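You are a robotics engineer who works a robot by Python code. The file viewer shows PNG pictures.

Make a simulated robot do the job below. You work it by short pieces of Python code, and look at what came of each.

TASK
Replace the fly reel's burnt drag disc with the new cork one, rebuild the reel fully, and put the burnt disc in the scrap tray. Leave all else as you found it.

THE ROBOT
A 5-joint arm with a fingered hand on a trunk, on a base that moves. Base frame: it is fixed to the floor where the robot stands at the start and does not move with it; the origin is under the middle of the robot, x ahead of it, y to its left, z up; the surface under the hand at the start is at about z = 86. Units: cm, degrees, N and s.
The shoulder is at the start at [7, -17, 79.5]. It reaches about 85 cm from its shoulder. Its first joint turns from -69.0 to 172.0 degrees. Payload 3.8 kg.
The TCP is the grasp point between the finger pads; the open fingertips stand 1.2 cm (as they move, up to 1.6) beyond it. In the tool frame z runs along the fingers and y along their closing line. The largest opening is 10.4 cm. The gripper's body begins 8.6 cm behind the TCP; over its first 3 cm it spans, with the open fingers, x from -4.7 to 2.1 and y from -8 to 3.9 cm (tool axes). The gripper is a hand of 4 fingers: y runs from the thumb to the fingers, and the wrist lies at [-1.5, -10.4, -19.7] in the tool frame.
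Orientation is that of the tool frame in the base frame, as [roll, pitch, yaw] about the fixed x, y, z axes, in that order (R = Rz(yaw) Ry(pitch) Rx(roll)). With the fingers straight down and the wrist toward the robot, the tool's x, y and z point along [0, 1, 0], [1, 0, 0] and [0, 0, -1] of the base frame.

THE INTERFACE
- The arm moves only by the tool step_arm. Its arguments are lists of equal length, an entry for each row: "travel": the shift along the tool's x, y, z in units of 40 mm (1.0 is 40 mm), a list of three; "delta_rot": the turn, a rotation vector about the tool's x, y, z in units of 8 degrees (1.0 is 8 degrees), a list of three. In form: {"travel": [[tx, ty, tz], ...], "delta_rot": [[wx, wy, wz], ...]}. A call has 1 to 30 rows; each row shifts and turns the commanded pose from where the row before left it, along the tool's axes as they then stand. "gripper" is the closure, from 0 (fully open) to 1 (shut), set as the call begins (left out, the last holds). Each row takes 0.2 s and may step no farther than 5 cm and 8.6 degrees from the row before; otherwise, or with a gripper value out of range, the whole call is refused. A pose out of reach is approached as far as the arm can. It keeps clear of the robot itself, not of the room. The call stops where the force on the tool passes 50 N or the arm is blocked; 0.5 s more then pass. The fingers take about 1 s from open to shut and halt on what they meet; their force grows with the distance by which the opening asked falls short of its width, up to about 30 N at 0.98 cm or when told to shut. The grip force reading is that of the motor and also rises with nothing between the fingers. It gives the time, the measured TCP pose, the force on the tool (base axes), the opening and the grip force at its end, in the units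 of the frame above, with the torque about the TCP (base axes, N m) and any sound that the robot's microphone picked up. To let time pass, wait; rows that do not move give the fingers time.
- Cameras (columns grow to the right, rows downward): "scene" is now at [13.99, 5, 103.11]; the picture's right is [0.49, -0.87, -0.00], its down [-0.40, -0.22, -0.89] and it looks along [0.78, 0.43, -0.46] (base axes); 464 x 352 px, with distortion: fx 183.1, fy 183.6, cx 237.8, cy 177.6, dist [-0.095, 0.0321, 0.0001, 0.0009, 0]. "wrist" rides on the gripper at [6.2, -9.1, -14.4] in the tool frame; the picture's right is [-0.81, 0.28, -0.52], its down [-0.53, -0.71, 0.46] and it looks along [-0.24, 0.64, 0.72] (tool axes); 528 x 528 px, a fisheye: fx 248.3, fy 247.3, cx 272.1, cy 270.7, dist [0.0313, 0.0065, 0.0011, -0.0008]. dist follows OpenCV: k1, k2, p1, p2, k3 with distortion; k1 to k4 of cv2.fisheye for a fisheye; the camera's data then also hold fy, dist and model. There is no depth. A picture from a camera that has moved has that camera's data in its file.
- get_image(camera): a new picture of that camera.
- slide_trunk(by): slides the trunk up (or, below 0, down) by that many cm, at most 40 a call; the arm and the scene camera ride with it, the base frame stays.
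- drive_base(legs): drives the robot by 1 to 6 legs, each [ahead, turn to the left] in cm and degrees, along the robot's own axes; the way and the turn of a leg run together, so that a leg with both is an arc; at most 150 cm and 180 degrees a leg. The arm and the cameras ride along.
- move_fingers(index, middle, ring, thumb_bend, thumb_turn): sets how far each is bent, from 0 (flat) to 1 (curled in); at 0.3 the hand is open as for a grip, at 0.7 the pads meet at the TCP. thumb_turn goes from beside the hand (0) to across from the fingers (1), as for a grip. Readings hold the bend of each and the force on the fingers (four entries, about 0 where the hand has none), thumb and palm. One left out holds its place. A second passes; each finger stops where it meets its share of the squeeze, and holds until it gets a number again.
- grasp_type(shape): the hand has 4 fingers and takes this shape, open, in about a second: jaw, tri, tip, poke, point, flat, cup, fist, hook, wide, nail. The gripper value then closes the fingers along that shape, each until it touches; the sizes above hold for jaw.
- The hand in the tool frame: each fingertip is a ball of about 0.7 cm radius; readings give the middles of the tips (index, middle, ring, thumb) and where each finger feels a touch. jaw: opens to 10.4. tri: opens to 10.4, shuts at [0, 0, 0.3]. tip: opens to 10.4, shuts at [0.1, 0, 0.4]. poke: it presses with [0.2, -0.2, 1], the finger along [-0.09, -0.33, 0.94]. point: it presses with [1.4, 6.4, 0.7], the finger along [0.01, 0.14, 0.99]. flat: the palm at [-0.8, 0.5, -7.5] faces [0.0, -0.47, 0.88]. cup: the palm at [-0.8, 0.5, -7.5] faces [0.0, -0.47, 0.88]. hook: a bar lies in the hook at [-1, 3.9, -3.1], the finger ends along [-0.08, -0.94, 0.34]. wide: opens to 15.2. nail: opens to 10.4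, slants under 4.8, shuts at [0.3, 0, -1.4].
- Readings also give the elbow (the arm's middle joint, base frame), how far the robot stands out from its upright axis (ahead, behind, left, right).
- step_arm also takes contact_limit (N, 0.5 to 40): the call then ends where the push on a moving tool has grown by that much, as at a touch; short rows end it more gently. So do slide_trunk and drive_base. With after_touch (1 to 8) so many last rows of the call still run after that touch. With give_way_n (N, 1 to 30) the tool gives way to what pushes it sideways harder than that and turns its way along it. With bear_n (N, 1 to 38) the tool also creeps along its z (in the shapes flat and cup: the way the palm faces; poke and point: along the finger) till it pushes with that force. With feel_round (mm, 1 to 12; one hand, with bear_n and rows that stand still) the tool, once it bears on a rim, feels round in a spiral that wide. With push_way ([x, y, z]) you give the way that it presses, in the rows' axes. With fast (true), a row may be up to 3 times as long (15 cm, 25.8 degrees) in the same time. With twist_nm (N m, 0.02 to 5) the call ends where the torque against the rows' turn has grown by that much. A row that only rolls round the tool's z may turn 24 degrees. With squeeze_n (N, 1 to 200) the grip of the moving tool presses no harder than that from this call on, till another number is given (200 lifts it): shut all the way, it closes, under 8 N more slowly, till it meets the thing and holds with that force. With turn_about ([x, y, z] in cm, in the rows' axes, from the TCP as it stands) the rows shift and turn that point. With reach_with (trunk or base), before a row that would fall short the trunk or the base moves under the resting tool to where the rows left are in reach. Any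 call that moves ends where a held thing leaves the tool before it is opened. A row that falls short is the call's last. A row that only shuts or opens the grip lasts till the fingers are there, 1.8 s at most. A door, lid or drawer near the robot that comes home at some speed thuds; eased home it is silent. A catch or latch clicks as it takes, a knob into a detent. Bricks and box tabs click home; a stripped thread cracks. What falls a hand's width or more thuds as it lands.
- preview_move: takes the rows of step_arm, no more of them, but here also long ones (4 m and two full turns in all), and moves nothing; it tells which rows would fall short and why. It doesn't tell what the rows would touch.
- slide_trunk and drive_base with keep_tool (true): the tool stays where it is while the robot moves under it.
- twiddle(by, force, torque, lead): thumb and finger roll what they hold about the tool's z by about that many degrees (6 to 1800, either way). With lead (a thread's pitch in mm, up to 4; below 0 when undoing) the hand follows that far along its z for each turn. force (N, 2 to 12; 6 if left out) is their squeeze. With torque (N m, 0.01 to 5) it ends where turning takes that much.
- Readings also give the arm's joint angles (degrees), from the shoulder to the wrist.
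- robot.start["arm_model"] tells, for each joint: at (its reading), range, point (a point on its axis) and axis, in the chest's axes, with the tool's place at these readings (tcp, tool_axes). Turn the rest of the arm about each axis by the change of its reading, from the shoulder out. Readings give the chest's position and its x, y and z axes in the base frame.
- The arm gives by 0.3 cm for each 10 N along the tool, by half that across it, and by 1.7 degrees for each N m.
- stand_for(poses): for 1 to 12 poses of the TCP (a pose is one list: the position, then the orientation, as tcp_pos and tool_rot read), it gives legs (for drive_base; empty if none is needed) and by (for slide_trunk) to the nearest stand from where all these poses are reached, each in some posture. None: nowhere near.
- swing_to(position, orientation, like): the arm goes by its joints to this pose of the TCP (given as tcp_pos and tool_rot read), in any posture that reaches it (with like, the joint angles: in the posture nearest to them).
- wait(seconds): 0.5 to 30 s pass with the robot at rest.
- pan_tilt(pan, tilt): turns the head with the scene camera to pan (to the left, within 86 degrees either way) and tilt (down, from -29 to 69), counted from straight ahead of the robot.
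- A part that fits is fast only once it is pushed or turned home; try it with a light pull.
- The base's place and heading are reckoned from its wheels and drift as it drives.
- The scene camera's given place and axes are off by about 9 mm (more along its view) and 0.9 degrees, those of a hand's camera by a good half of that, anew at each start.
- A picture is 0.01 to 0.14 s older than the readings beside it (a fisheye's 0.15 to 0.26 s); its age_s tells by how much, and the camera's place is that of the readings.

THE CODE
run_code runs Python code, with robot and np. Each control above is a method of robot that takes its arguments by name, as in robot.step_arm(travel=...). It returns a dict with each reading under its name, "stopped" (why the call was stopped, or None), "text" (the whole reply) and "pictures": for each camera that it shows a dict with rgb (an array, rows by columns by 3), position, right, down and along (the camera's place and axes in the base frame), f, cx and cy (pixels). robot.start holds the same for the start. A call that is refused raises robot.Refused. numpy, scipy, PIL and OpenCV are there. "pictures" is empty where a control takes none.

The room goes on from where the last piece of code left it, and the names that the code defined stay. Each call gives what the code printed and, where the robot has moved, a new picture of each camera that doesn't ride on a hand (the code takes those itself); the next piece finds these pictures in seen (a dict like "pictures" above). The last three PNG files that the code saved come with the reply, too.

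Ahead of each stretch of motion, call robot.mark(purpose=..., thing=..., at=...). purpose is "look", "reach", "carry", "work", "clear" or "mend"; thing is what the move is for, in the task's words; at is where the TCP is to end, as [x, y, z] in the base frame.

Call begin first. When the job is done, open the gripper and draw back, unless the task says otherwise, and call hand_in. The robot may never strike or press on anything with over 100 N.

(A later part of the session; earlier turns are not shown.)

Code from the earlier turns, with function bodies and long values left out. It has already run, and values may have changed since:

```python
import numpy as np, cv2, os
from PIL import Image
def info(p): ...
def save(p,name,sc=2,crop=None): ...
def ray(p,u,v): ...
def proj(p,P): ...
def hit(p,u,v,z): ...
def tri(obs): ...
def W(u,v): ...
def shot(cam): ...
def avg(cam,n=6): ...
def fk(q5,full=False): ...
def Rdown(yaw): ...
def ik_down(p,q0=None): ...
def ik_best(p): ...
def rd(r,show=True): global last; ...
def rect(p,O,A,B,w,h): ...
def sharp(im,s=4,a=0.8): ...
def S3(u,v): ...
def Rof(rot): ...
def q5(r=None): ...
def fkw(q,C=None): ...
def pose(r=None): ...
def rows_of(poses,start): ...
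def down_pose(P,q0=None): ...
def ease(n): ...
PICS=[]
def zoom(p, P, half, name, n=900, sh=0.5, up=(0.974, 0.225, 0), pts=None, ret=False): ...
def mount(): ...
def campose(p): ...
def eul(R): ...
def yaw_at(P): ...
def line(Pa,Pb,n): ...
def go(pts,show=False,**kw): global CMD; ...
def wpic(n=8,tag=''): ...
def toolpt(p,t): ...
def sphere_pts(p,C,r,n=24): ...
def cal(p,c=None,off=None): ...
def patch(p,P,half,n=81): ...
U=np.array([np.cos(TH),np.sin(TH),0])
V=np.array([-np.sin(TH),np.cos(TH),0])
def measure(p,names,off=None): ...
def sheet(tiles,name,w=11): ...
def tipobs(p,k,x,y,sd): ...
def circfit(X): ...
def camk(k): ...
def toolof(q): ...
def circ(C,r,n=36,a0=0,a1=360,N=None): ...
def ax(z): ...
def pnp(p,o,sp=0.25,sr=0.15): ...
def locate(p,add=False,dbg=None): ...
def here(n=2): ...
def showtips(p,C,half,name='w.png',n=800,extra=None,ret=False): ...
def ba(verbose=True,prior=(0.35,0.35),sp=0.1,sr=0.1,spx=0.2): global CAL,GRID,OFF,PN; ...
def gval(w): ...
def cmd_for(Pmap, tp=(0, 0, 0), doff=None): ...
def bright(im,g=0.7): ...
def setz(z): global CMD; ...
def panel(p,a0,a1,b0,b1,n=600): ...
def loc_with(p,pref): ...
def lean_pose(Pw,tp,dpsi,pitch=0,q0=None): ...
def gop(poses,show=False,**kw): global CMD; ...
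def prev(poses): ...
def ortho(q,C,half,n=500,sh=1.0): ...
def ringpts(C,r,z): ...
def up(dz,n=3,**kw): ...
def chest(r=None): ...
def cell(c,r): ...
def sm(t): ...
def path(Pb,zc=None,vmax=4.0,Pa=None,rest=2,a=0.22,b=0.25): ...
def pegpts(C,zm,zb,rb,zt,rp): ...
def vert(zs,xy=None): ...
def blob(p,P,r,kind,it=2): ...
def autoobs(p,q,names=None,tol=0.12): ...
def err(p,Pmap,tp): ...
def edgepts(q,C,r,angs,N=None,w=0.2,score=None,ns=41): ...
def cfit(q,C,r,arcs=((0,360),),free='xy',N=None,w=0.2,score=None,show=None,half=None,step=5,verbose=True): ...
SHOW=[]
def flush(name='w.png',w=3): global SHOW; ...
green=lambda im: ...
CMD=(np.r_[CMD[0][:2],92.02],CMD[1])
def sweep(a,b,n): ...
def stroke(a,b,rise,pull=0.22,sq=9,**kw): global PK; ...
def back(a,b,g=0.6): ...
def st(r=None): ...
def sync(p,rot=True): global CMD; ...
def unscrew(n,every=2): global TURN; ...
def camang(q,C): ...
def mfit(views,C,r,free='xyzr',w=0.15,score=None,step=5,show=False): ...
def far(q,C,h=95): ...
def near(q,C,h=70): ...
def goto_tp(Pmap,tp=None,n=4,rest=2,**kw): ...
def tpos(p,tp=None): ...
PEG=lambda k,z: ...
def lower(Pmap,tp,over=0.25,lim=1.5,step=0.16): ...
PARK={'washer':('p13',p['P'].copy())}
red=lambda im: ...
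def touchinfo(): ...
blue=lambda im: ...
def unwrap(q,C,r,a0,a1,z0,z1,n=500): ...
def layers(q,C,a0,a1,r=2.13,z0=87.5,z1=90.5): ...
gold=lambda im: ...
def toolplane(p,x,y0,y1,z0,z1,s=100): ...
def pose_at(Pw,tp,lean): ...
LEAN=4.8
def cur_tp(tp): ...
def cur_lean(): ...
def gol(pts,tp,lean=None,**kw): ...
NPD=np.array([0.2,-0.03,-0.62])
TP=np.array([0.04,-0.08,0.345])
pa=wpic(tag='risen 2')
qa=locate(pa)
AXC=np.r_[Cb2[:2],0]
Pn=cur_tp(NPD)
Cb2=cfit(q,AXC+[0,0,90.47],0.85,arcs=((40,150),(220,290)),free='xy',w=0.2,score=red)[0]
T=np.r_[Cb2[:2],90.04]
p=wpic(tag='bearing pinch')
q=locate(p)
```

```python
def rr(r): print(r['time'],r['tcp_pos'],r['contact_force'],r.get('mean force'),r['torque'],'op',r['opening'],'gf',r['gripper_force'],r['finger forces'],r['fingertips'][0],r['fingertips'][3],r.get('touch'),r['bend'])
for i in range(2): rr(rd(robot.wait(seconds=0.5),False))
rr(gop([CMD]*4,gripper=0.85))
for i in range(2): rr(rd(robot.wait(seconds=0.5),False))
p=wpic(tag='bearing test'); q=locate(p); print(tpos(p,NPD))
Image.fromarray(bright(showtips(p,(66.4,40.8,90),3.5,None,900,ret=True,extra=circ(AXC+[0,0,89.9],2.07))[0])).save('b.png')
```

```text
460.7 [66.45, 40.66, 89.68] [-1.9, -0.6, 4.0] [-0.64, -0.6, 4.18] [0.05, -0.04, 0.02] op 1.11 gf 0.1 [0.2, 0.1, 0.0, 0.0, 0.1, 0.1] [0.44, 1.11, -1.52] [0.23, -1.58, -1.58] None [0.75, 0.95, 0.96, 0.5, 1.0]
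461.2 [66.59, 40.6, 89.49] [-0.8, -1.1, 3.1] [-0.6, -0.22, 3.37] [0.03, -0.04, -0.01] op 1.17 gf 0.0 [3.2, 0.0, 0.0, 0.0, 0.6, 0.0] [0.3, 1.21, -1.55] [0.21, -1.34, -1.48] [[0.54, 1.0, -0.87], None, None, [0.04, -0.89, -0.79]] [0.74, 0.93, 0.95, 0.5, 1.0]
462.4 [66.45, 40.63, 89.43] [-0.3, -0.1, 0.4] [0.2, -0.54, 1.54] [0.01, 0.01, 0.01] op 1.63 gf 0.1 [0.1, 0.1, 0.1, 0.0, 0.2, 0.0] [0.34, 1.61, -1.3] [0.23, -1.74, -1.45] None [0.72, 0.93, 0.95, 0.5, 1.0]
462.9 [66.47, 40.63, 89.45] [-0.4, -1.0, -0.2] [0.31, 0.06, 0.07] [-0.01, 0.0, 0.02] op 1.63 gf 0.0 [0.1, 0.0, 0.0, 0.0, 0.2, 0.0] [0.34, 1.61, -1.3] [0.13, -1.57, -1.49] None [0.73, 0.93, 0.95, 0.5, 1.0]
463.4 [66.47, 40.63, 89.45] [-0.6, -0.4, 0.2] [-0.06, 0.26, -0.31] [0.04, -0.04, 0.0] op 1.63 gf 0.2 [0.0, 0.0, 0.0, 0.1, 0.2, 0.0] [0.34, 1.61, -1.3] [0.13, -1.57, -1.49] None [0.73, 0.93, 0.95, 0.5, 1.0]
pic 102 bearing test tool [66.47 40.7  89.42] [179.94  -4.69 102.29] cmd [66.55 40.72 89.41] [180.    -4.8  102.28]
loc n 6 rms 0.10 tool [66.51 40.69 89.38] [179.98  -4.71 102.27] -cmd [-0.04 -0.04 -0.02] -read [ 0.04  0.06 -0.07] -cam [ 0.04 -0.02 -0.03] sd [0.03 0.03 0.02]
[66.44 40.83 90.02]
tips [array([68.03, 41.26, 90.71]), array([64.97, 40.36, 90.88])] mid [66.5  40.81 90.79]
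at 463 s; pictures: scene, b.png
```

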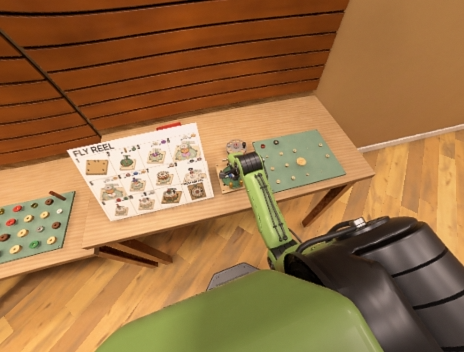

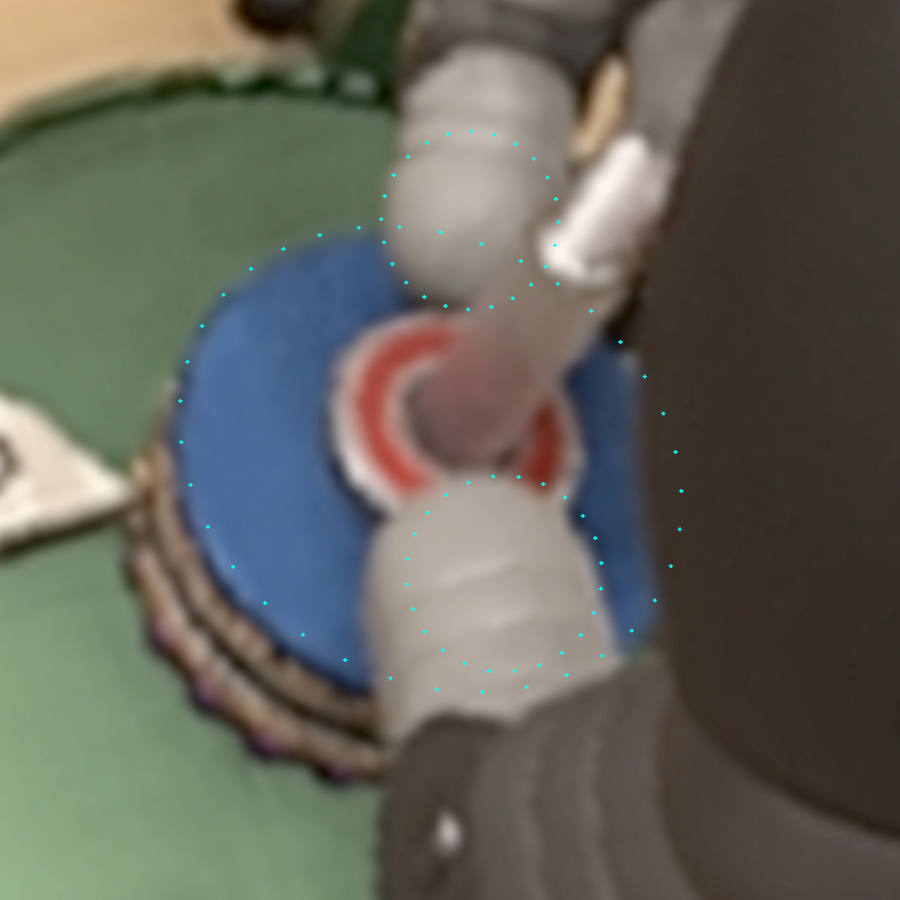

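```python
rr(gop([CMD]*2,gripper=0.895,squeeze_n=1.5))
for i in range(3): rr(rd(robot.wait(seconds=0.5),False))
p=wpic(tag='bearing light'); q=locate(p); print(tpos(p,NPD))
Image.fromarray(bright(showtips(p,(66.4,40.8,90),3.5,None,900,ret=True,extra=circ(AXC+[0,0,89.9],2.07))[0])).save('b.png')
```

```text
464.4 [66.47, 40.63, 89.46] [-0.1, 0.0, 0.1] [0.04, -0.5, 0.09] [0.0, -0.01, 0.01] op 1.61 gf 1.6 [1.5, 0.0, 0.0, 0.0, 1.4, 0.0] [0.35, 1.53, -1.38] [0.13, -1.57, -1.49] [[0.03, 1.03, -0.95], None, None, [0.28, -1.0, -1.03]] [0.73, 0.95, 0.97, 0.5, 1.0]
464.9 [66.47, 40.63, 89.46] [0.6, -0.3, -0.1] [0.05, -0.19, 0.32] [-0.05, 0.04, -0.01] op 1.61 gf 0.8 [1.4, 0.0, 0.0, 0.0, 1.4, 0.1] [0.35, 1.53, -1.38] [0.13, -1.57, -1.49] [[0.02, 0.94, -0.92], None, None, [0.23, -0.92, -0.96]] [0.73, 0.95, 0.97, 0.5, 1.0]
465.4 [66.47, 40.63, 89.46] [0.6, -0.9, 0.7] [0.31, -0.32, 0.39] [-0.01, 0.03, -0.01] op 1.61 gf 1.6 [1.5, 0.1, 0.1, 0.0, 1.4, 0.0] [0.35, 1.53, -1.38] [0.13, -1.57, -1.49] [[0.02, 1.03, -0.86], None, None, [0.25, -1.04, -1.06]] [0.73, 0.95, 0.97, 0.5, 1.0]
465.9 [66.47, 40.63, 89.46] [0.8, -0.2, 0.3] [0.31, -0.32, -0.18] [-0.02, -0.01, 0.02] op 1.61 gf 1.3 [1.4, 0.0, 0.0, 0.1, 1.4, 0.1] [0.35, 1.53, -1.38] [0.13, -1.57, -1.49] [[0.05, 0.95, -0.94], None, None, [0.23, -1.01, -1.05]] [0.73, 0.95, 0.97, 0.5, 1.0]
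pic 103 bearing light tool [66.48 40.71 89.43] [179.95  -4.7  102.28] cmd [66.55 40.72 89.41] [180.    -4.8  102.28]
loc n 5 rms 0.12 tool [66.51 40.69 89.39] [179.99  -4.74 102.28] -cmd [-0.04 -0.03 -0.01] -read [ 0.04  0.06 -0.07] -cam [ 0.03 -0.02 -0.03] sd [0.04 0.03 0.02]
[66.44 40.83 90.03]
tips [array([67.95, 41.25, 90.8 ]), array([64.97, 40.36, 90.89])] mid [66.46 40.8  90.84]
at 466 s; pictures: scene, b.png
```

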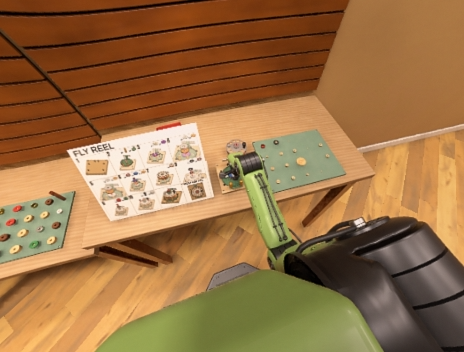

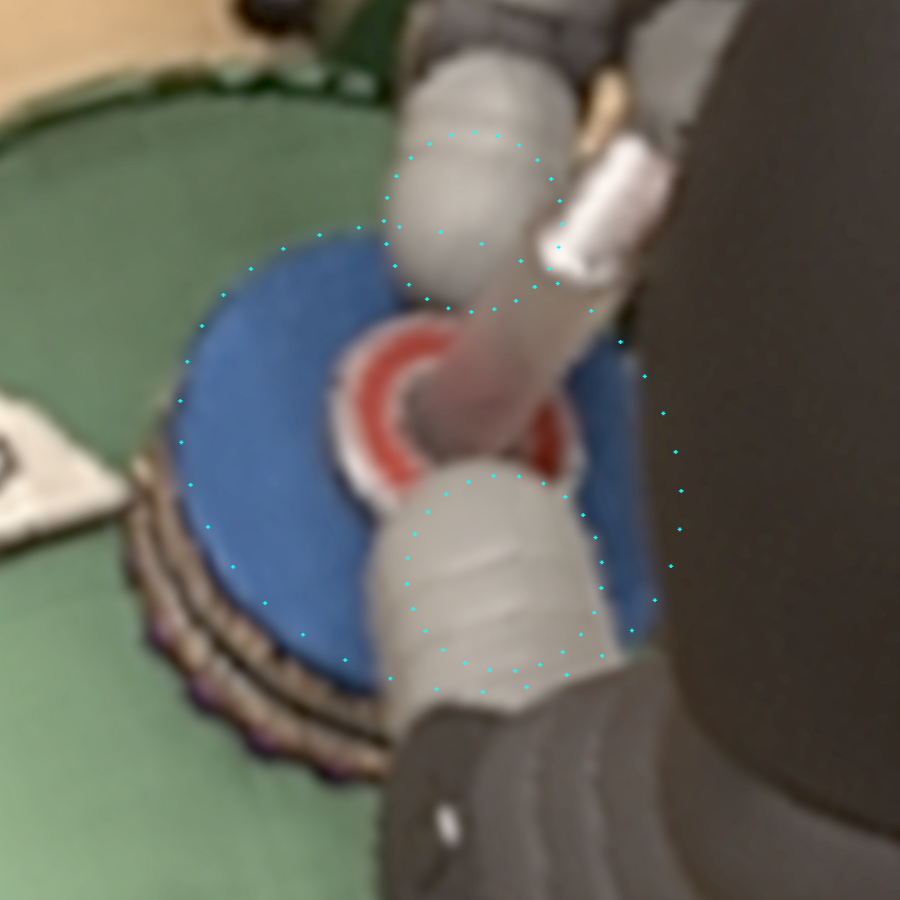

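```python
robot.mark(purpose="carry",thing="lower bearing",at=[66.5,40.7,95])
Pn=cur_tp(NPD)
rr(gol([Pn+[0,0,dz] for dz in (0.08,0.2,0.4,0.7,1.0,1.0,1.0)],NPD))
p=wpic(tag='bearing lifted'); q=locate(p); print(tpos(p,NPD))
Image.fromarray(bright(showtips(p,(66.4,40.8,90.5),3.5,None,900,ret=True,extra=circ(AXC+[0,0,89.9],2.07))[0])).save('b.png')
```

```text
467.5 [66.57, 40.61, 90.43] [-0.2, 0.3, 0.1] [-0.15, 0.07, -0.06] [0.03, -0.01, 0.01] op 1.54 gf 1.3 [0.8, 0.1, 0.0, 0.0, 0.7, 0.0] [0.35, 1.53, -1.38] [0.13, -1.57, -1.49] [[-0.15, 0.98, -0.8], None, None, [0.11, -0.97, -0.86]] [0.73, 0.95, 0.97, 0.5, 1.0]
pic 104 bearing lifted tool [66.53 40.7  90.51] [179.9   -4.79 102.31] cmd [66.55 40.72 90.41] [-180.     -4.8   102.26]
loc n 7 rms 0.10 tool [66.52 40.68 90.48] [179.89  -4.74 102.3 ] -cmd [-0.03 -0.04  0.08] -read [-0.05  0.07  0.05] -cam [-0.02 -0.01 -0.03] sd [0.01 0.02 0.01]
[66.45 40.82 91.12]
tips [array([67.96, 41.24, 91.89]), array([64.98, 40.35, 91.97])] mid [66.47 40.8  91.93]
at 467 s; pictures: scene, b.png
```

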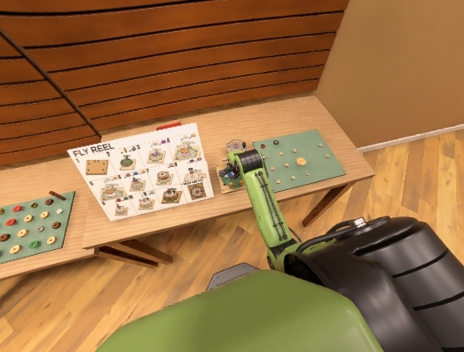

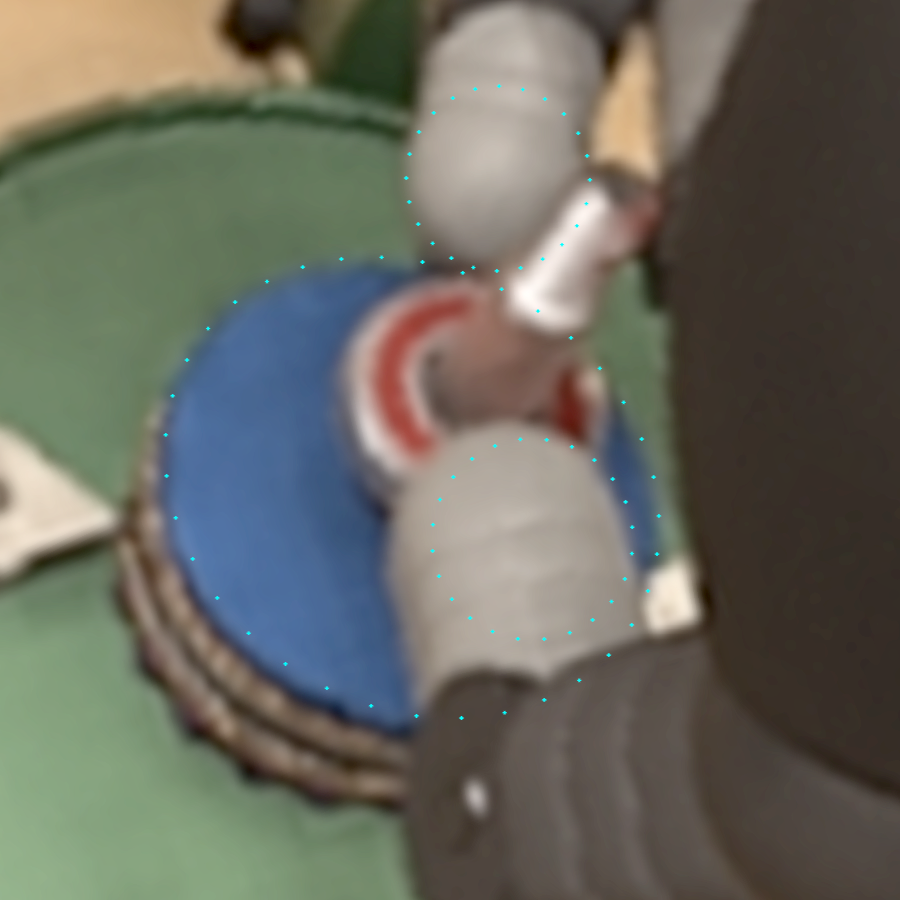

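```python
a=cfit(q,np.r_[Cb2[:2],91.4],0.85,arcs=((30,150),(240,290)),free='z',w=0.25,score=red); print('top in tool z',p['P'][2]-a[0][2])
Pn=cur_tp(NPD)
rr(gol([Pn+[0,0,dz] for dz in (0,0,0,0.2,0.5,0.8,0.8,0.8)],NPD,gripper=0.91,squeeze_n=3))
p=wpic(tag='bearing lifted'); q=locate(p); print(tpos(p,NPD))
a=cfit(q,np.r_[Cb2[:2],92.2],0.85,arcs=((30,150),(240,290)),free='z',w=0.25,score=red); print('top in tool z',p['P'][2]-a[0][2])
Image.fromarray(bright(showtips(p,(66.4,40.8,91),3.5,None,900,ret=True,extra=circ(AXC+[0,0,89.9],2.07))[0])).save('b.png')
```

```text
circle [66.49 40.86 91.32] r 0.850 tilt [0. 0.] inl 25/34 rms 0.022
top in tool z -0.8401884950860676
469.4 [66.57, 40.61, 91.36] [-0.1, 0.2, 0.0] [0.2, 0.24, -0.46] [0.0, -0.01, 0.02] op 1.54 gf 2.3 [2.1, 0.0, 0.1, 0.1, 2.1, 0.0] [0.35, 1.53, -1.38] [0.26, -1.59, -1.52] [[-0.06, 0.97, -0.81], None, None, [0.07, -1.01, -0.82]] [0.73, 0.97, 0.98, 0.5, 1.0]
pic 105 bearing lifted tool [66.61 40.56 91.3 ] [179.94  -4.68 102.26] cmd [66.55 40.72 91.21] [180.    -4.8  102.25]
loc n 8 rms 0.08 tool [66.51 40.67 91.24] [179.91  -4.71 102.29] -cmd [-0.04 -0.05  0.04] -read [-0.06  0.06 -0.12] -cam [-0.1   0.12 -0.06] sd [0.01 0.02 0.01]
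[66.45 40.81 91.88]
circle [66.49 40.86 92.09] r 0.850 tilt [0. 0.] inl 27/34 rms 0.023
top in tool z -0.8527215078007231
tips [array([67.96, 41.23, 92.65]), array([64.93, 40.46, 92.78])] mid [66.44 40.85 92.71]
at 469 s; pictures: scene, b.png
```

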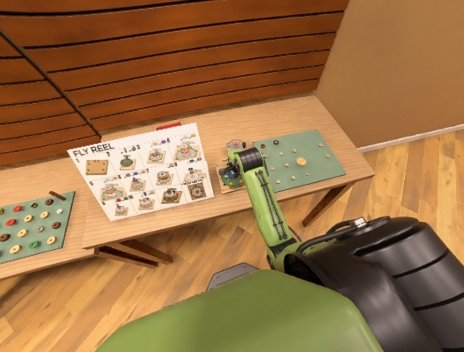

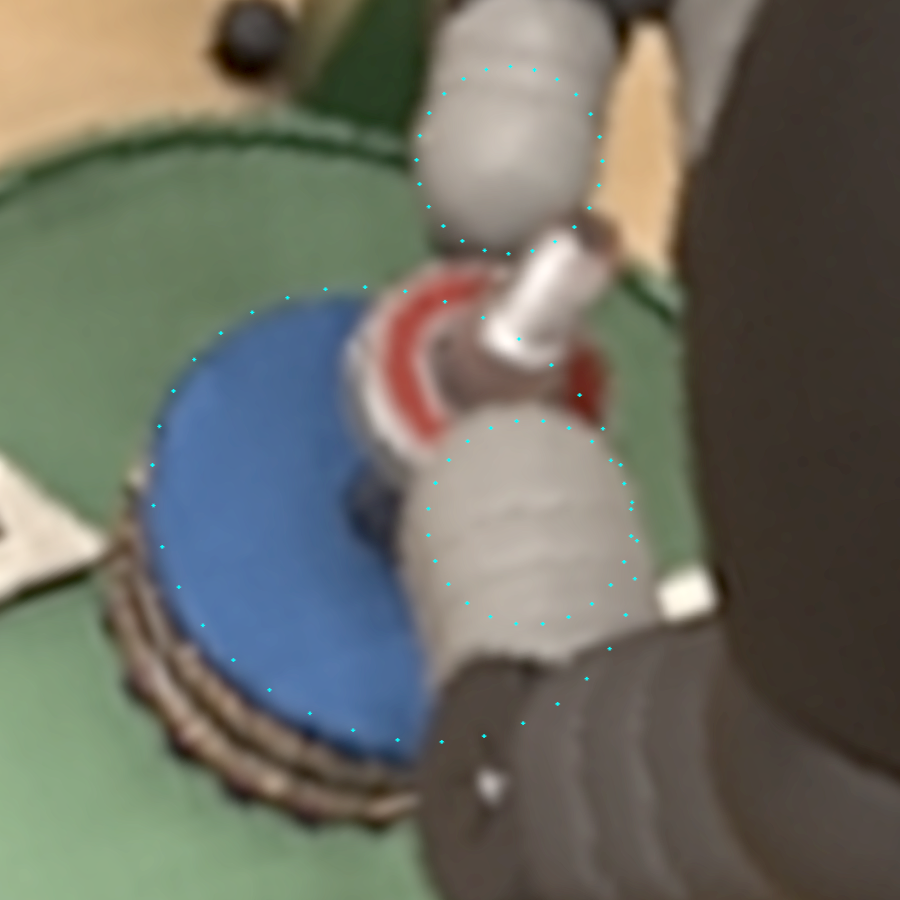

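```python
def ppath(Pb,tp,zc,vmax=3.0,rest=2,Pa=None):
    """flowing path of tool point tp"""
    Pa=cur_tp(tp) if Pa is None else Pa
    return path(Pb,zc,vmax=vmax,Pa=Pa,rest=rest)
sync(p); HB=np.array([0.2,-0.02,-0.30])   # bearing underside in the tool
Pn=cur_tp(HB); print(Pn)
BRG=66.2*U+14.7*V; BRG[2]=86.15
robot.mark(purpose="carry",thing="lower bearing",at=[BRG[0],BRG[1],85.9])
pts=[Pn+[0,0,dz] for dz in (0.4,0.9,1.5,2.1,2.7)]
pts+=ppath(BRG+[0,0,0.6],HB,95.3,vmax=2.2,rest=0,Pa=pts[-1])
rr(gol(pts,HB))
p=wpic(tag='bearing over bench'); q=locate(p); print(tpos(p,HB))
Image.fromarray(bright(showtips(p,BRG+[0,0,1],3,None,700,ret=True)[0])).save('b.png')
```

```text
[66.46 40.84 91.56]
472.0 [63.58, 33.78, 95.0] [-0.2, 0.0, -0.3] None [0.04, -0.01, 0.0] op 1.54 gf 2.8 [2.1, 0.0, 0.1, 0.1, 2.1, 0.0] [0.35, 1.53, -1.38] [0.26, -1.59, -1.52] [[-0.16, 1.03, -0.87], None, None, [-0.13, -0.97, -0.78]] [0.73, 0.97, 0.98, 0.5, 1.0]
pic 106 bearing over bench tool [63.59 33.87 94.99] [179.95  -4.96  89.9 ] cmd [61.35 28.72 86.43] [180.    -4.8   84.73]
loc n 7 rms 0.11 tool [63.75 34.14 94.96] [179.98  -4.71  90.57] -cmd [2.4  5.42 8.52] -read [ 0.17  0.36 -0.04] -cam [ 0.16  0.27 -0.03] sd [0.04 0.04 0.02]
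[63.73 34.31 95.27]
tips [array([65.28, 34.39, 96.36]), array([62.16, 34.26, 96.49])] mid [63.72 34.32 96.43]
at 472 s; pictures: scene, b.png
```

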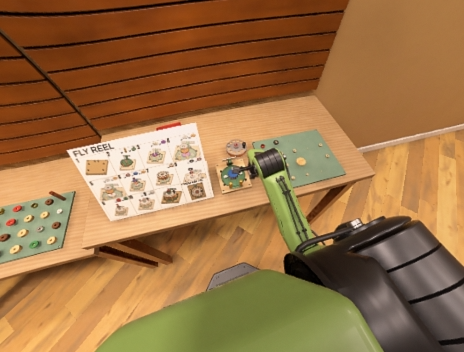

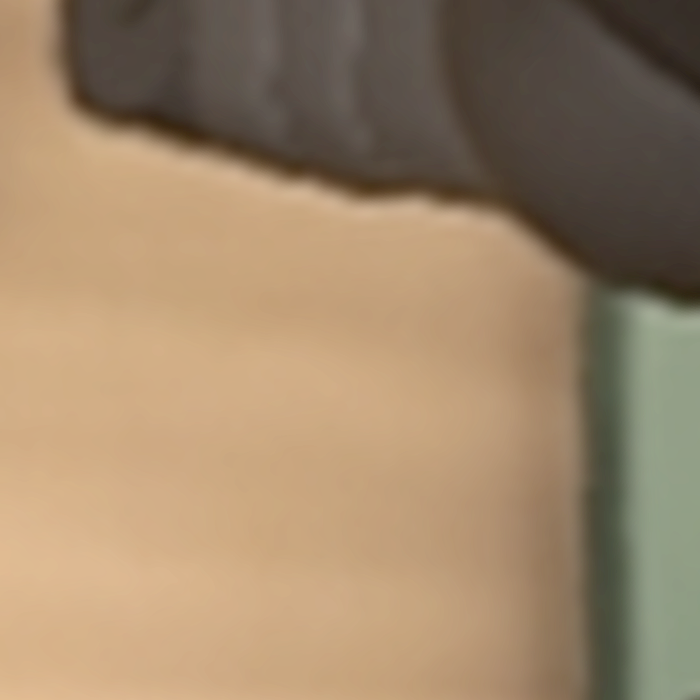

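```python
print(last['text'])
save(p,'a.png',2)
for P in pts[8:]:
    Pp,Rr=pose_at(P,HB,LEAN); print(np.round(Pp,2),eul(Rr), down_pose(Pp)[0].round(1))
```

```text
time: 472.0
tcp_pos: [63.58, 33.78, 95.0]
tool_rot: [179.9, -4.9, 89.9]
contact_force: [-0.2, 0.0, -0.3]
torque: [0.04, -0.01, 0.0]
opening: 1.54
gripper_force: 2.8
shape: nail
bend: [0.73, 0.97, 0.98, 0.5, 1.0]
finger forces: [2.1, 0.0, 0.1, 0.1, 2.1, 0.0]
fingertips: [[0.35, 1.53, -1.38], [-0.93, -0.43, -5.22], [-2.52, -0.61, -6.04], [0.26, -1.59, -1.52]]
touch: [[-0.16, 1.03, -0.87], -, -, [-0.13, -0.97, -0.78]]
joint angles: [1.5, 9.6, 0.0, 123.1, 0.0, -88.3, 23.9]
elbow: [30.09, 20.35, 100.65]
out of reach, approached as far as the arm can: row 12 (row 12: the arm can't take that pose from this posture; short by 2.3 cm and 3.0 degrees)
joints allow a turn about the tool's z of: [0.0, 0.0]
trunk travel left (down, up): [-79.7, 14.3]
robot x, y, heading: [12.19, 38.02, 19.3]
stands out: [52.5, 27.2, 30.9, 30.9]
chest position: [12.5, 38.22, 134.4]
chest axes: [[0.9441, 0.3296, 0.0001], [-0.3296, 0.9441, 0.0004], [0.0, -0.0004, 1.0]]
head pan, tilt: [-20.1, 57.9]
[65.05 37.29 94.98] [-180.     -4.8    96.36] [  6.5   3.9 118.1 -87.8   6.5]
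[64.32 35.6  94.98] [-180.     -4.8    93.33] [  4.5   6.2 120.4 -88.4  10.3]
[63.53 33.78 94.98] [180.    -4.8   89.95] [  2.3   8.8 122.8 -89.   14.6]
[62.72 31.9  94.85] [180.    -4.8   86.39] [ -0.1  11.6 124.8 -89.3  19.5]
[61.95 30.13 94.17] [180.    -4.8   83.22] [ -2.9  14.3 125.8 -88.3  24.2]
[61.46 28.98 92.68] [180.    -4.8   81.78] [ -5.6  15.9 124.9 -85.2  27. ]
[61.35 28.72 90.89] [-180.     -4.8    82.33] [ -7.2  16.  122.5 -81.1  27. ]
[61.35 28.72 89.27] [180.    -4.8   83.24] [ -8.2  15.6 120.  -77.5  26.2]
[61.35 28.72 87.94] [180.    -4.8   83.96] [ -8.8  15.2 117.8 -74.5  25.5]
[61.35 28.72 86.97] [180.    -4.8   84.46] [ -9.2  14.9 116.2 -72.4  25. ]
[61.35 28.72 86.43] [180.    -4.8   84.73] [ -9.4  14.8 115.3 -71.2  24.7]
at 472 s; pictures: a.png
```

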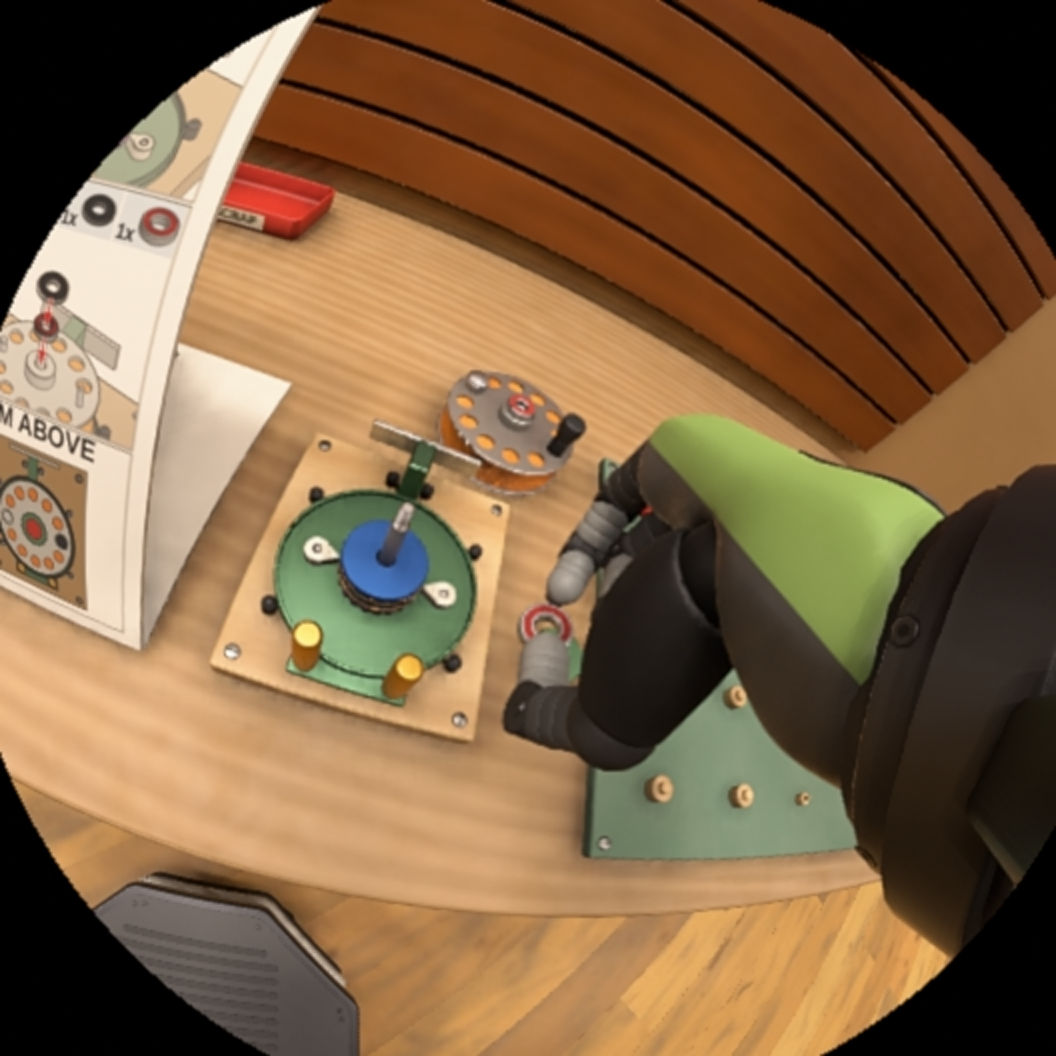

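```python
_gop=gop
def gop(poses,show=False,**kw):
    tr,dr=rows_of(poses,CMD); pv=robot.preview_move(travel=tr,delta_rot=dr)
    global PV; PV=pv
    if 'short' in pv['text'] and 'no row' not in pv['text'].lower():
        raise RuntimeError(pv['text'])
    return _gop(poses,show,**kw)
CMD=pose_at(pose()[0]+pose()[1]@HB,HB,LEAN)
Cg=tpos(p,[0.2,-0.02,-0.85]); print(cfit(q,Cg,0.85,arcs=((0,150),(230,360)),free='xyt',w=0.2,score=red))
Pa=cur_tp(HB); Pb=BRG+[0,0,0.7]
t=np.arange(1,10)/9; s=sm(t)
pts=[np.r_[Pa[:2]+(Pb-Pa)[:2]*sm(min(1,x*1.25)),Pa[2]+(Pb-Pa)[2]*(1-(1-x)**1.6)] for x in t]
tr,dr=rows_of([pose_at(P,HB,LEAN) for P in pts],CMD); print(robot.preview_move(travel=tr,delta_rot=dr)['text']); print(np.round(pts,1))
```

```text
circle [63.66 34.34 95.82] r 0.850 tilt [-4.6  7.1] inl 55/56 rms 0.021
(array([63.66, 34.34, 95.82]), 0.85, array([-0.08,  0.12,  0.99]))
every row is in reach
fingertips at the last pose, as now bent (base frame): [[62.9, 28.8, 87.8], [60.9, 27.5, 91.6], [60.5, 25.9, 92.2], [59.9, 29.0, 87.9]]
[[63.4 33.7 93.9]
 [63.1 33.  92.5]
 [62.7 32.1 91.3]
 [62.3 31.  90.2]
 [61.8 30.  89.2]
 [61.5 29.3 88.3]
 [61.4 28.9 87.6]
 [61.3 28.9 87.1]
 [61.3 28.9 86.9]]
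at 472 s; pictures: scene
```

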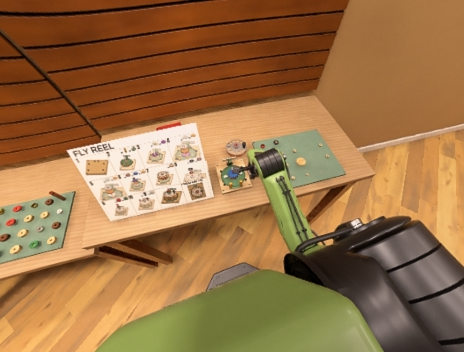

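```python
def gop(poses,show=False,**kw):
    tr,dr=rows_of(poses,CMD); pv=robot.preview_move(travel=tr,delta_rot=dr)
    if 'every row is in reach' not in pv['text']: raise RuntimeError(pv['text'])
    return _gop(poses,show,**kw)
rr(gol(pts+[pts[-1]],HB))
p=wpic(tag='bearing over bench'); q=locate(p); print(tpos(p,HB)); sync(p)
Pn=cur_tp(HB)
r=gol([np.r_[Pn[:2],z] for z in np.arange(Pn[2]-0.12,85.75,-0.12)],HB,contact_limit=1.5); rr(r); print(r['stopped'])
p=wpic(tag='bearing on bench'); q=locate(p); print(tpos(p,HB))
SHOW.append(bright(showtips(p,BRG+[0,0,0.5],3,None,700,ret=True)[0]))
SHOW.append(bright(zoom(q,AXC+[0,0,89.2],3,None,700,ret=True,up=(0,0,1))[0])); flush()
```

```text
474.0 [61.42, 28.68, 86.31] [0.9, -0.2, 0.5] None [-0.03, 0.0, 0.02] op 1.54 gf 3.2 [2.0, 0.1, 0.0, 0.0, 2.0, 0.0] [0.35, 1.53, -1.38] [0.26, -1.59, -1.52] [[-0.25, 1.0, -0.79], None, None, [-0.1, -0.99, -0.86]] [0.73, 0.97, 0.98, 0.5, 1.0]
pic 107 bearing over bench tool [61.42 28.68 86.31] [179.98  -4.91  84.64] cmd [61.35 28.72 86.53] [-180.     -4.8    84.68]
loc n 4 rms 0.17 tool [61.23 28.75 86.61] [-179.97   -4.69   84.48] -cmd [-0.12  0.03  0.08] -read [-0.19  0.07  0.3 ] -cam [-0.19  0.07  0.3 ] sd [0.03 0.03 0.02]
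[61.23 28.92 86.93]
476.5 [61.54, 28.79, 85.42] [-0.5, -0.4, -0.1] None [0.01, -0.02, -0.02] op 1.57 gf 2.9 [2.3, 0.0, 0.0, 0.1, 2.3, 0.0] [0.35, 1.53, -1.38] [0.26, -1.59, -1.52] [[-0.04, 0.96, -0.89], None, None, [0.03, -1.05, -0.86]] [0.73, 0.97, 0.98, 0.5, 1.0]
stopped in row 9: the force on the tool changed by as much as was asked; the commanded pose now lies on the row's line, as far along as the tool got
pic 108 bearing on bench tool [61.27 28.79 85.61] [-179.97   -4.84   85.18] cmd [61.23 28.75 85.53] [180.   -4.8  85.3]
loc n 4 rms 0.23 tool [61.23 28.8  85.49] [-179.92   -4.77   85.03] -cmd [-0.    0.05 -0.05] -read [-0.31  0.01  0.07] -cam [-0.05  0.   -0.12] sd [0.03 0.02 0.02]
[61.22 28.97 85.8 ]
tips [array([62.77, 28.9 , 86.89]), array([59.66, 29.07, 87.03])] mid [61.22 28.98 86.96]
at 476 s; pictures: scene, w.png
```

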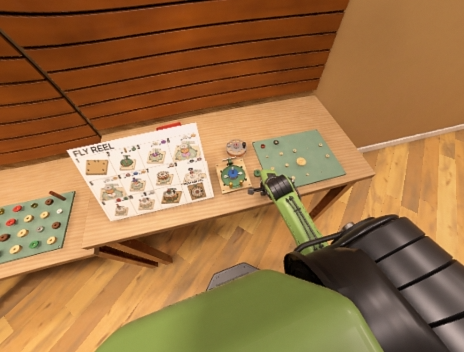

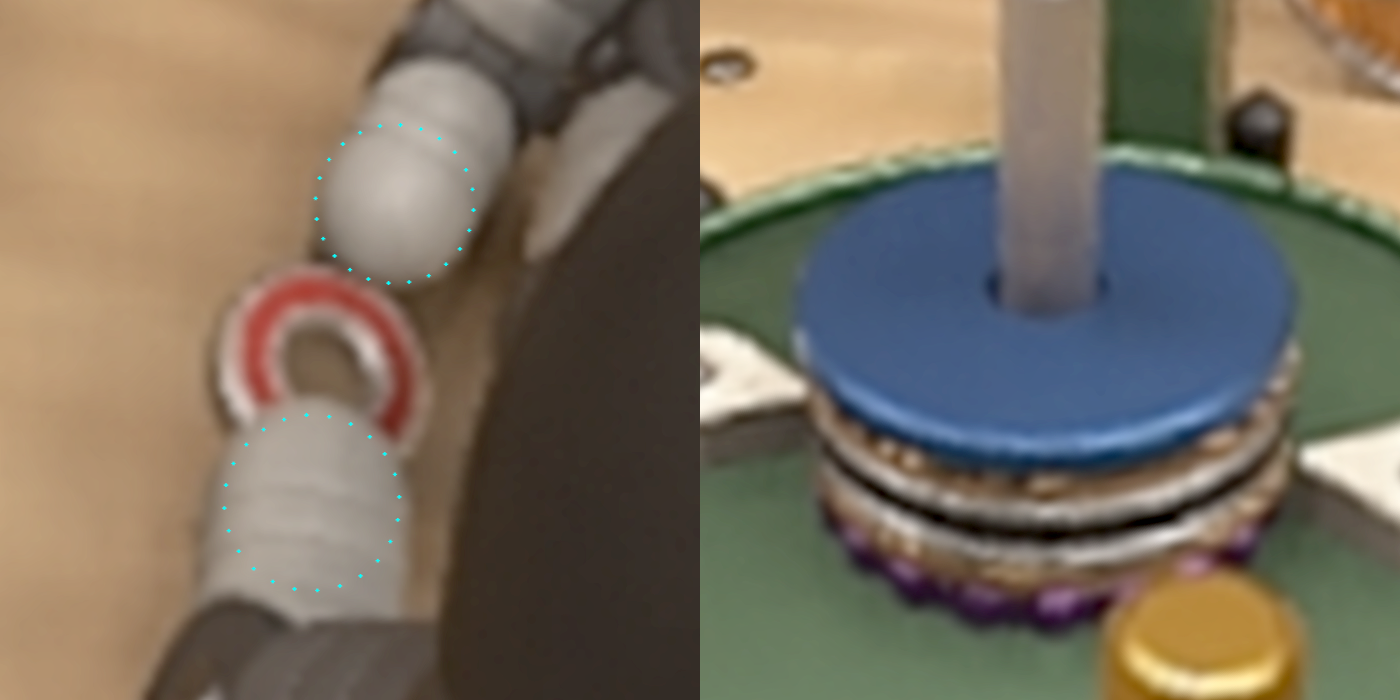

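```python
q108=q; a0=camang(q,AXC+[0,0,89]); print(a0,q['position'])
Cp,rp=mfit([(q108,((a0+85,a0+160),(a0+200,a0+275))),(PICS[100]['q'],((25,85),(290,345)))],AXC+[0,0,89.9],2.07,free='xyzr',w=0.2,score=blue,show=True)
Cp2,rp2=mfit([(q108,((a0+85,a0+160),(a0+200,a0+275)))],AXC+[0,0,89.9],2.07,free='xyr',w=0.2,score=blue,show=True)
flush('a.png')
Image.fromarray(layers(q108,Cp2,a0-45,a0+15,r=2.1,z0=87.75,z1=90.25)).save('b.png')
im=unwrap(q108,Cp2,2.1,a0-40,a0+10,87.75,90.25,251).astype(float).mean(1)
for i in range(0,251,5): print('%.2f'%(90.25-i*0.01),im[i].round())
```

```text
-168.29657056600527 [ 52.6   34.58 100.62]
mfit [66.48 40.94 89.84] r 2.063 inl 41/47 rms 0.018
mfit [66.41 40.9  89.9 ] r 2.050 inl 27/30 rms 0.023
90.25 [ 41.  64. 105.]
90.20 [ 41.  64. 106.]
90.15 [ 41.  64. 107.]
90.10 [ 40.  65. 109.]
90.05 [ 41.  68. 115.]
90.00 [ 49.  78. 127.]
89.95 [ 61.  92. 143.]
89.90 [ 67.  98. 147.]
89.85 [ 57.  86. 131.]
89.80 [37. 62. 99.]
89.75 [20. 40. 67.]
89.70 [16. 29. 46.]
89.65 [25. 29. 38.]
89.60 [40. 37. 37.]
89.55 [57. 46. 39.]
89.50 [70. 53. 40.]
89.45 [77. 56. 39.]
89.40 [82. 60. 42.]
89.35 [93. 73. 56.]
89.30 [113.  96.  82.]
89.25 [127. 113. 102.]
89.20 [119. 109. 100.]
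89.15 [92. 85. 77.]
89.10 [59. 54. 48.]
89.05 [33. 29. 24.]
89.00 [21. 17. 13.]
88.95 [29. 24. 20.]
88.90 [52. 47. 43.]
88.85 [84. 78. 73.]
88.80 [112. 104.  97.]
88.75 [123. 112. 103.]
88.70 [116. 102.  89.]
88.65 [104.  86.  70.]
88.60 [98. 77. 57.]
88.55 [95. 71. 51.]
88.50 [88. 62. 44.]
88.45 [77. 50. 38.]
88.40 [70. 43. 38.]
88.35 [66. 40. 44.]
88.30 [62. 37. 48.]
88.25 [54. 31. 46.]
88.20 [43. 22. 40.]
88.15 [33. 16. 33.]
88.10 [27. 13. 28.]
88.05 [25. 15. 25.]
88.00 [26. 22. 27.]
87.95 [32. 32. 31.]
87.90 [40. 44. 38.]
87.85 [47. 55. 44.]
87.80 [53. 65. 49.]
87.75 [57. 71. 52.]
at 476 s; pictures: a.png, b.png
```

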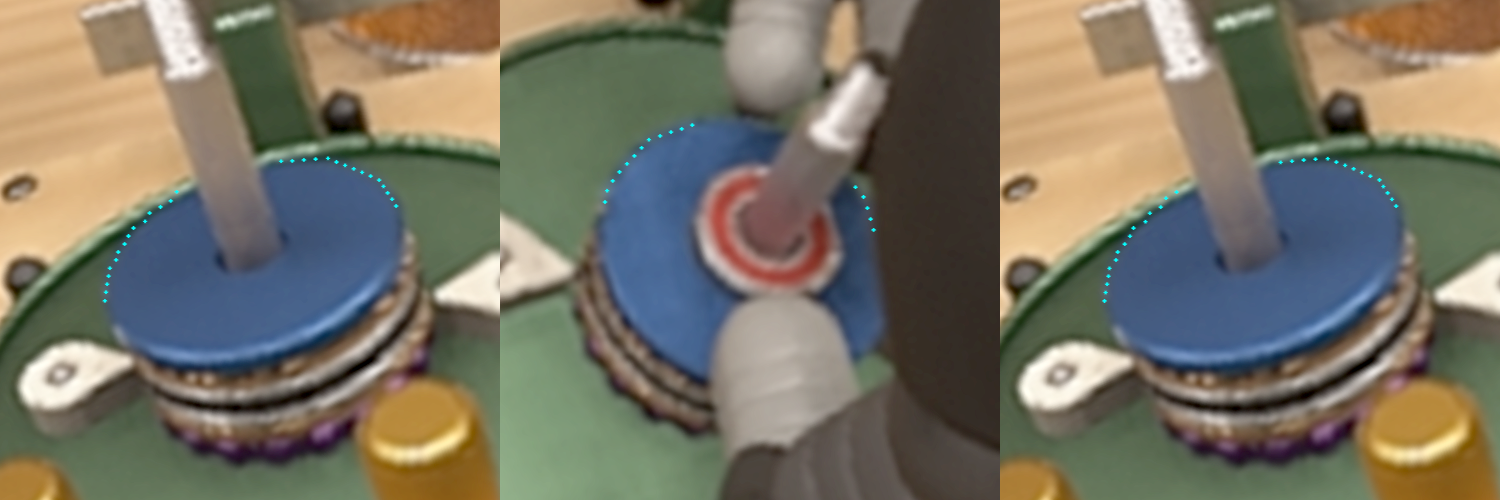

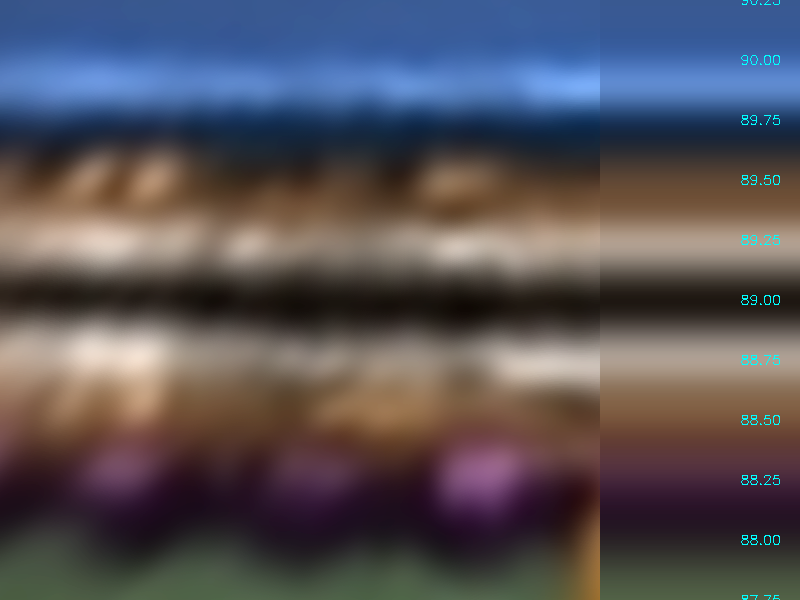

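```python
sync(p); PARK['bearingB']=(None,p['P'].copy()); BRGC=tpos(p,[0.2,-0.02,-0.85])
robot.mark(purpose="clear",thing="lower bearing",at=[61.3,28.8,90])
Pn=cur_tp(NPD)
rr(gol([Pn+[0,0,dz] for dz in (0,0.03,0.1,0.8,2.0,3.3,4.2)],NPD,gripper=0.76))
r=rd(robot.grasp_type(shape='tip'),False)
pb=wpic(tag='bearing B left'); locate(pb)
robot.mark(purpose="reach",thing="pressure plate with top cork and steel discs",at=[66.55,40.8,89.75])
AXC=np.array([66.46,40.89,0])
Pa=cur_tp(TP); Pb=AXC+[0,0,91.0]
def curve(ctrl,n):
    c=np.array(ctrl,float); from scipy.special import comb
    tt=np.linspace(0,1,200)[:,None]; m=len(c)-1
    B=sum(comb(m,i)*tt**i*(1-tt)**(m-i)*c[i] for i in range(m+1))
    s=np.r_[0,np.cumsum(np.linalg.norm(np.diff(B,axis=0),axis=1))]; x=np.arange(1,n+1)/n; ss=(0.8*sm(x)+0.2*x)*s[-1]
    return [np.array([np.interp(v,s,B[:,i]) for i in range(3)]) for v in ss]
pts=curve([Pa,Pa+[3,0.5,4.5],[66.2,36,95.2],Pb+[0,0,4.5],Pb+[0,0,3.0],Pb],11)
print(np.round(pts,1))
rr(gol(pts+[Pb]*2,TP,gripper=0.535))
p=wpic(tag='tip above'); q=locate(p); print(tpos(p,TP))
Cp,rp,_=cfit(q,AXC+[0,0,89.9],2.06,arcs=((25,100),(290,345)),free='xy',w=0.25,score=blue)
SHOW.append(bright(zoom(pb['q'],BRGC,3,None,700,ret=True)[0]))
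SHOW.append(bright(showtips(p,(66.4,40.8,90),4.5,None,700,ret=True)[0])); flush()
```

```text
478.2 [61.28, 28.8, 89.75] [0.2, -0.1, -0.8] None [0.0, -0.01, -0.02] op 2.47 gf 0.0 [0.0, 0.0, 0.0, 0.0, 0.0, 0.0] [0.2, 1.93, -1.41] [0.2, -2.0, -1.48] None [0.71, 0.93, 0.95, 0.5, 1.0]
pic 109 bearing B left tool [61.25 28.8  89.75] [179.96  -4.41  83.57] cmd [61.22 28.8  89.69] [-180.     -4.8    83.23]
loc n 3 rms 0.06 tool [61.29 28.84 89.73] [-179.98   -4.43   83.6 ] -cmd [0.07 0.05 0.05] -read [-0.    0.04  0.  ] -cam [ 0.04  0.05 -0.02] sd [0.04 0.04 0.04]
[[61.5 29.  89.9]
 [62.2 29.4 90.8]
 [63.1 30.3 92. ]
 [64.  31.7 93. ]
 [64.8 33.6 93.9]
 [65.5 35.7 94.4]
 [66.  37.8 94.6]
 [66.3 39.7 94.2]
 [66.4 40.7 92.9]
 [66.5 40.9 91.7]
 [66.5 40.9 91. ]]
482.2 [66.49, 40.84, 91.39] [0.0, 0.3, 0.5] [-0.06, 0.19, 0.06] [0.01, -0.01, -0.01] op 4.86 gf 0.1 [0.0, 0.0, 0.0, 0.1, 0.0, 0.1] [0.01, 3.06, 0.41] [-0.01, -3.25, 0.35] None [0.51, 0.93, 0.95, 0.52, 1.0]
pic 110 tip above tool [66.63 40.92 91.48] [-179.91   -4.54  102.68] cmd [66.55 40.84 91.34] [-180.     -4.8   102.46]
loc n 8 rms 0.08 tool [66.55 40.89 91.36] [-179.86   -4.59  102.79] -cmd [-0.01  0.05  0.02] -read [ 0.06  0.05 -0.03] -cam [-0.09 -0.03 -0.12] sd [0.01 0.02 0.01]
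[66.45 40.93 91.02]
circle [66.34 40.87 89.9 ] r 2.060 tilt [0. 0.] inl 20/26 rms 0.018
tips [array([69.52, 41.6 , 90.94]), array([63.37, 40.18, 91.02])] mid [66.45 40.89 90.98]
at 482 s; pictures: scene, w.png
```

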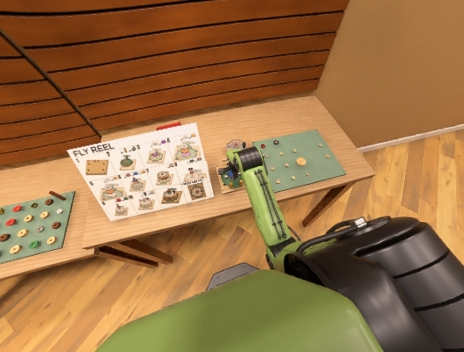

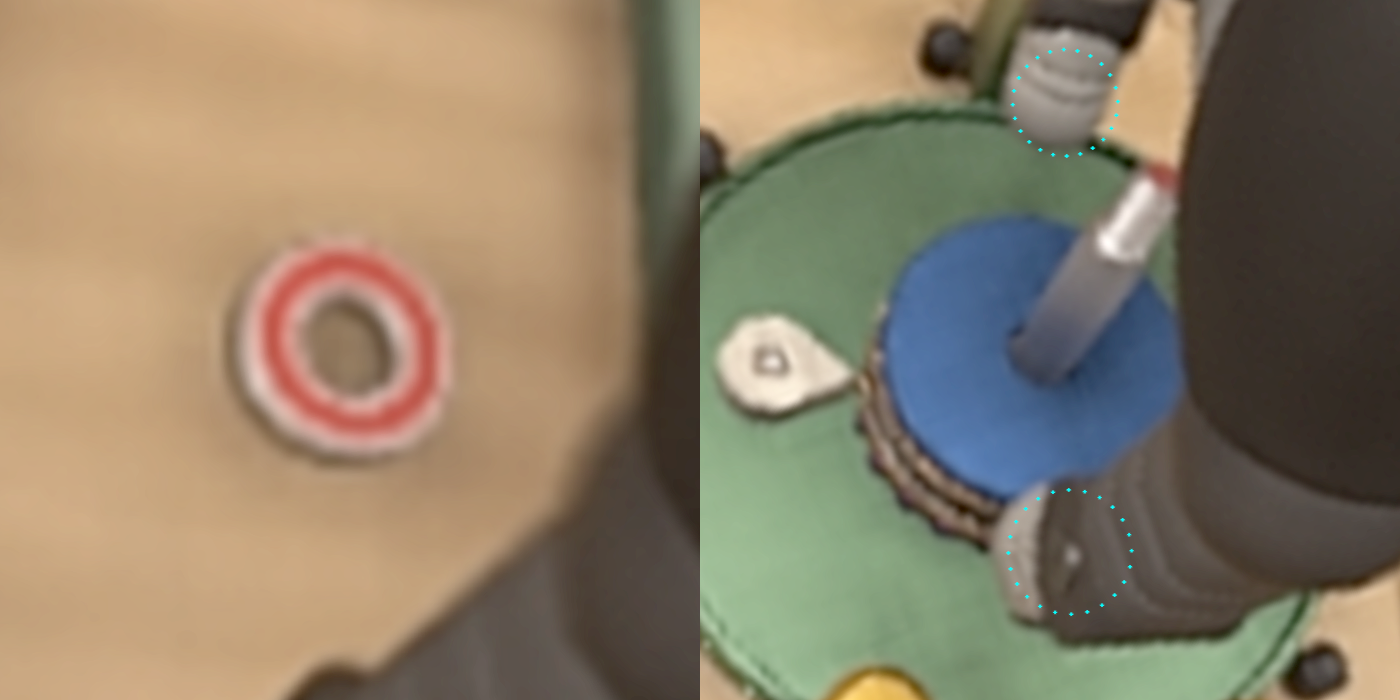

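```python
AXC=np.array([66.42,40.88,0]); sync(p); H=89.40
rr(gol([np.r_[AXC[:2],z] for z in (90.7,90.2,89.8,89.55,H,H,H)],TP,contact_limit=3))
p=wpic(tag='tip at'); q=locate(p); Pm=tpos(p,TP); print(Pm)
Pn=cur_tp(TP)+(AXC+[0,0,H]-Pm)
rr(gol([Pn]*5,TP,gripper=0.64,squeeze_n=1.5)); touchinfo()
p=wpic(tag='pack pinch'); q=locate(p); print(tpos(p,TP))
Image.fromarray(bright(showtips(p,(66.4,40.8,90),4.5,None,900,ret=True,extra=circ(AXC+[0,0,89.9],2.07))[0])).save('b.png')
```

```text
483.8 [66.47, 40.86, 89.82] [-0.1, -0.1, 0.8] [0.23, 0.47, -0.37] [0.0, 0.0, 0.01] op 4.86 gf 0.0 [0.0, 0.0, 0.0, 0.0, 0.1, 0.1] [0.01, 3.06, 0.41] [-0.01, -3.25, 0.35] None [0.51, 0.93, 0.95, 0.52, 1.0]
pic 111 tip at tool [66.57 40.76 89.69] [-179.82   -4.54  102.66] cmd [66.51 40.83 89.74] [180.    -4.8  102.48]
loc n 7 rms 0.12 tool [66.57 40.85 89.77] [-179.87   -4.62  102.74] -cmd [0.06 0.02 0.03] -read [ 0.1  -0.01 -0.05] -cam [0.   0.09 0.08] sd [0.01 0.02 0.01]
[66.48 40.89 89.43]
486.7 [66.56, 41.04, 89.75] [0.8, -0.9, 2.6] [0.31, -0.66, 1.91] [0.0, 0.04, 0.02] op 3.96 gf 1.5 [0.0, 0.6, 0.1, 0.0, 0.0, 0.0] [0.09, 2.62, 0.43] [0.04, -2.84, 0.26] [None, [-0.31, 0.08, -3.1], None, None] [0.55, 0.94, 0.96, 0.54, 1.0]
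pic 112 pack pinch tool [66.47 40.84 89.92] [-179.98   -4.64  102.74] cmd [66.46 40.82 89.71] [180.    -4.8  102.49]
loc n 7 rms 0.08 tool [66.49 40.93 89.8 ] [-179.93   -4.73  102.78] -cmd [0.03 0.12 0.09] -read [-0.07 -0.11  0.05] -cam [ 0.02  0.09 -0.12] sd [0.01 0.02 0.01]
[66.39 40.98 89.46]
tips [array([69.01, 41.63, 89.38]), array([63.7 , 40.36, 89.55])] mid [66.36 41.   89.46]
at 487 s; pictures: scene, b.png
```

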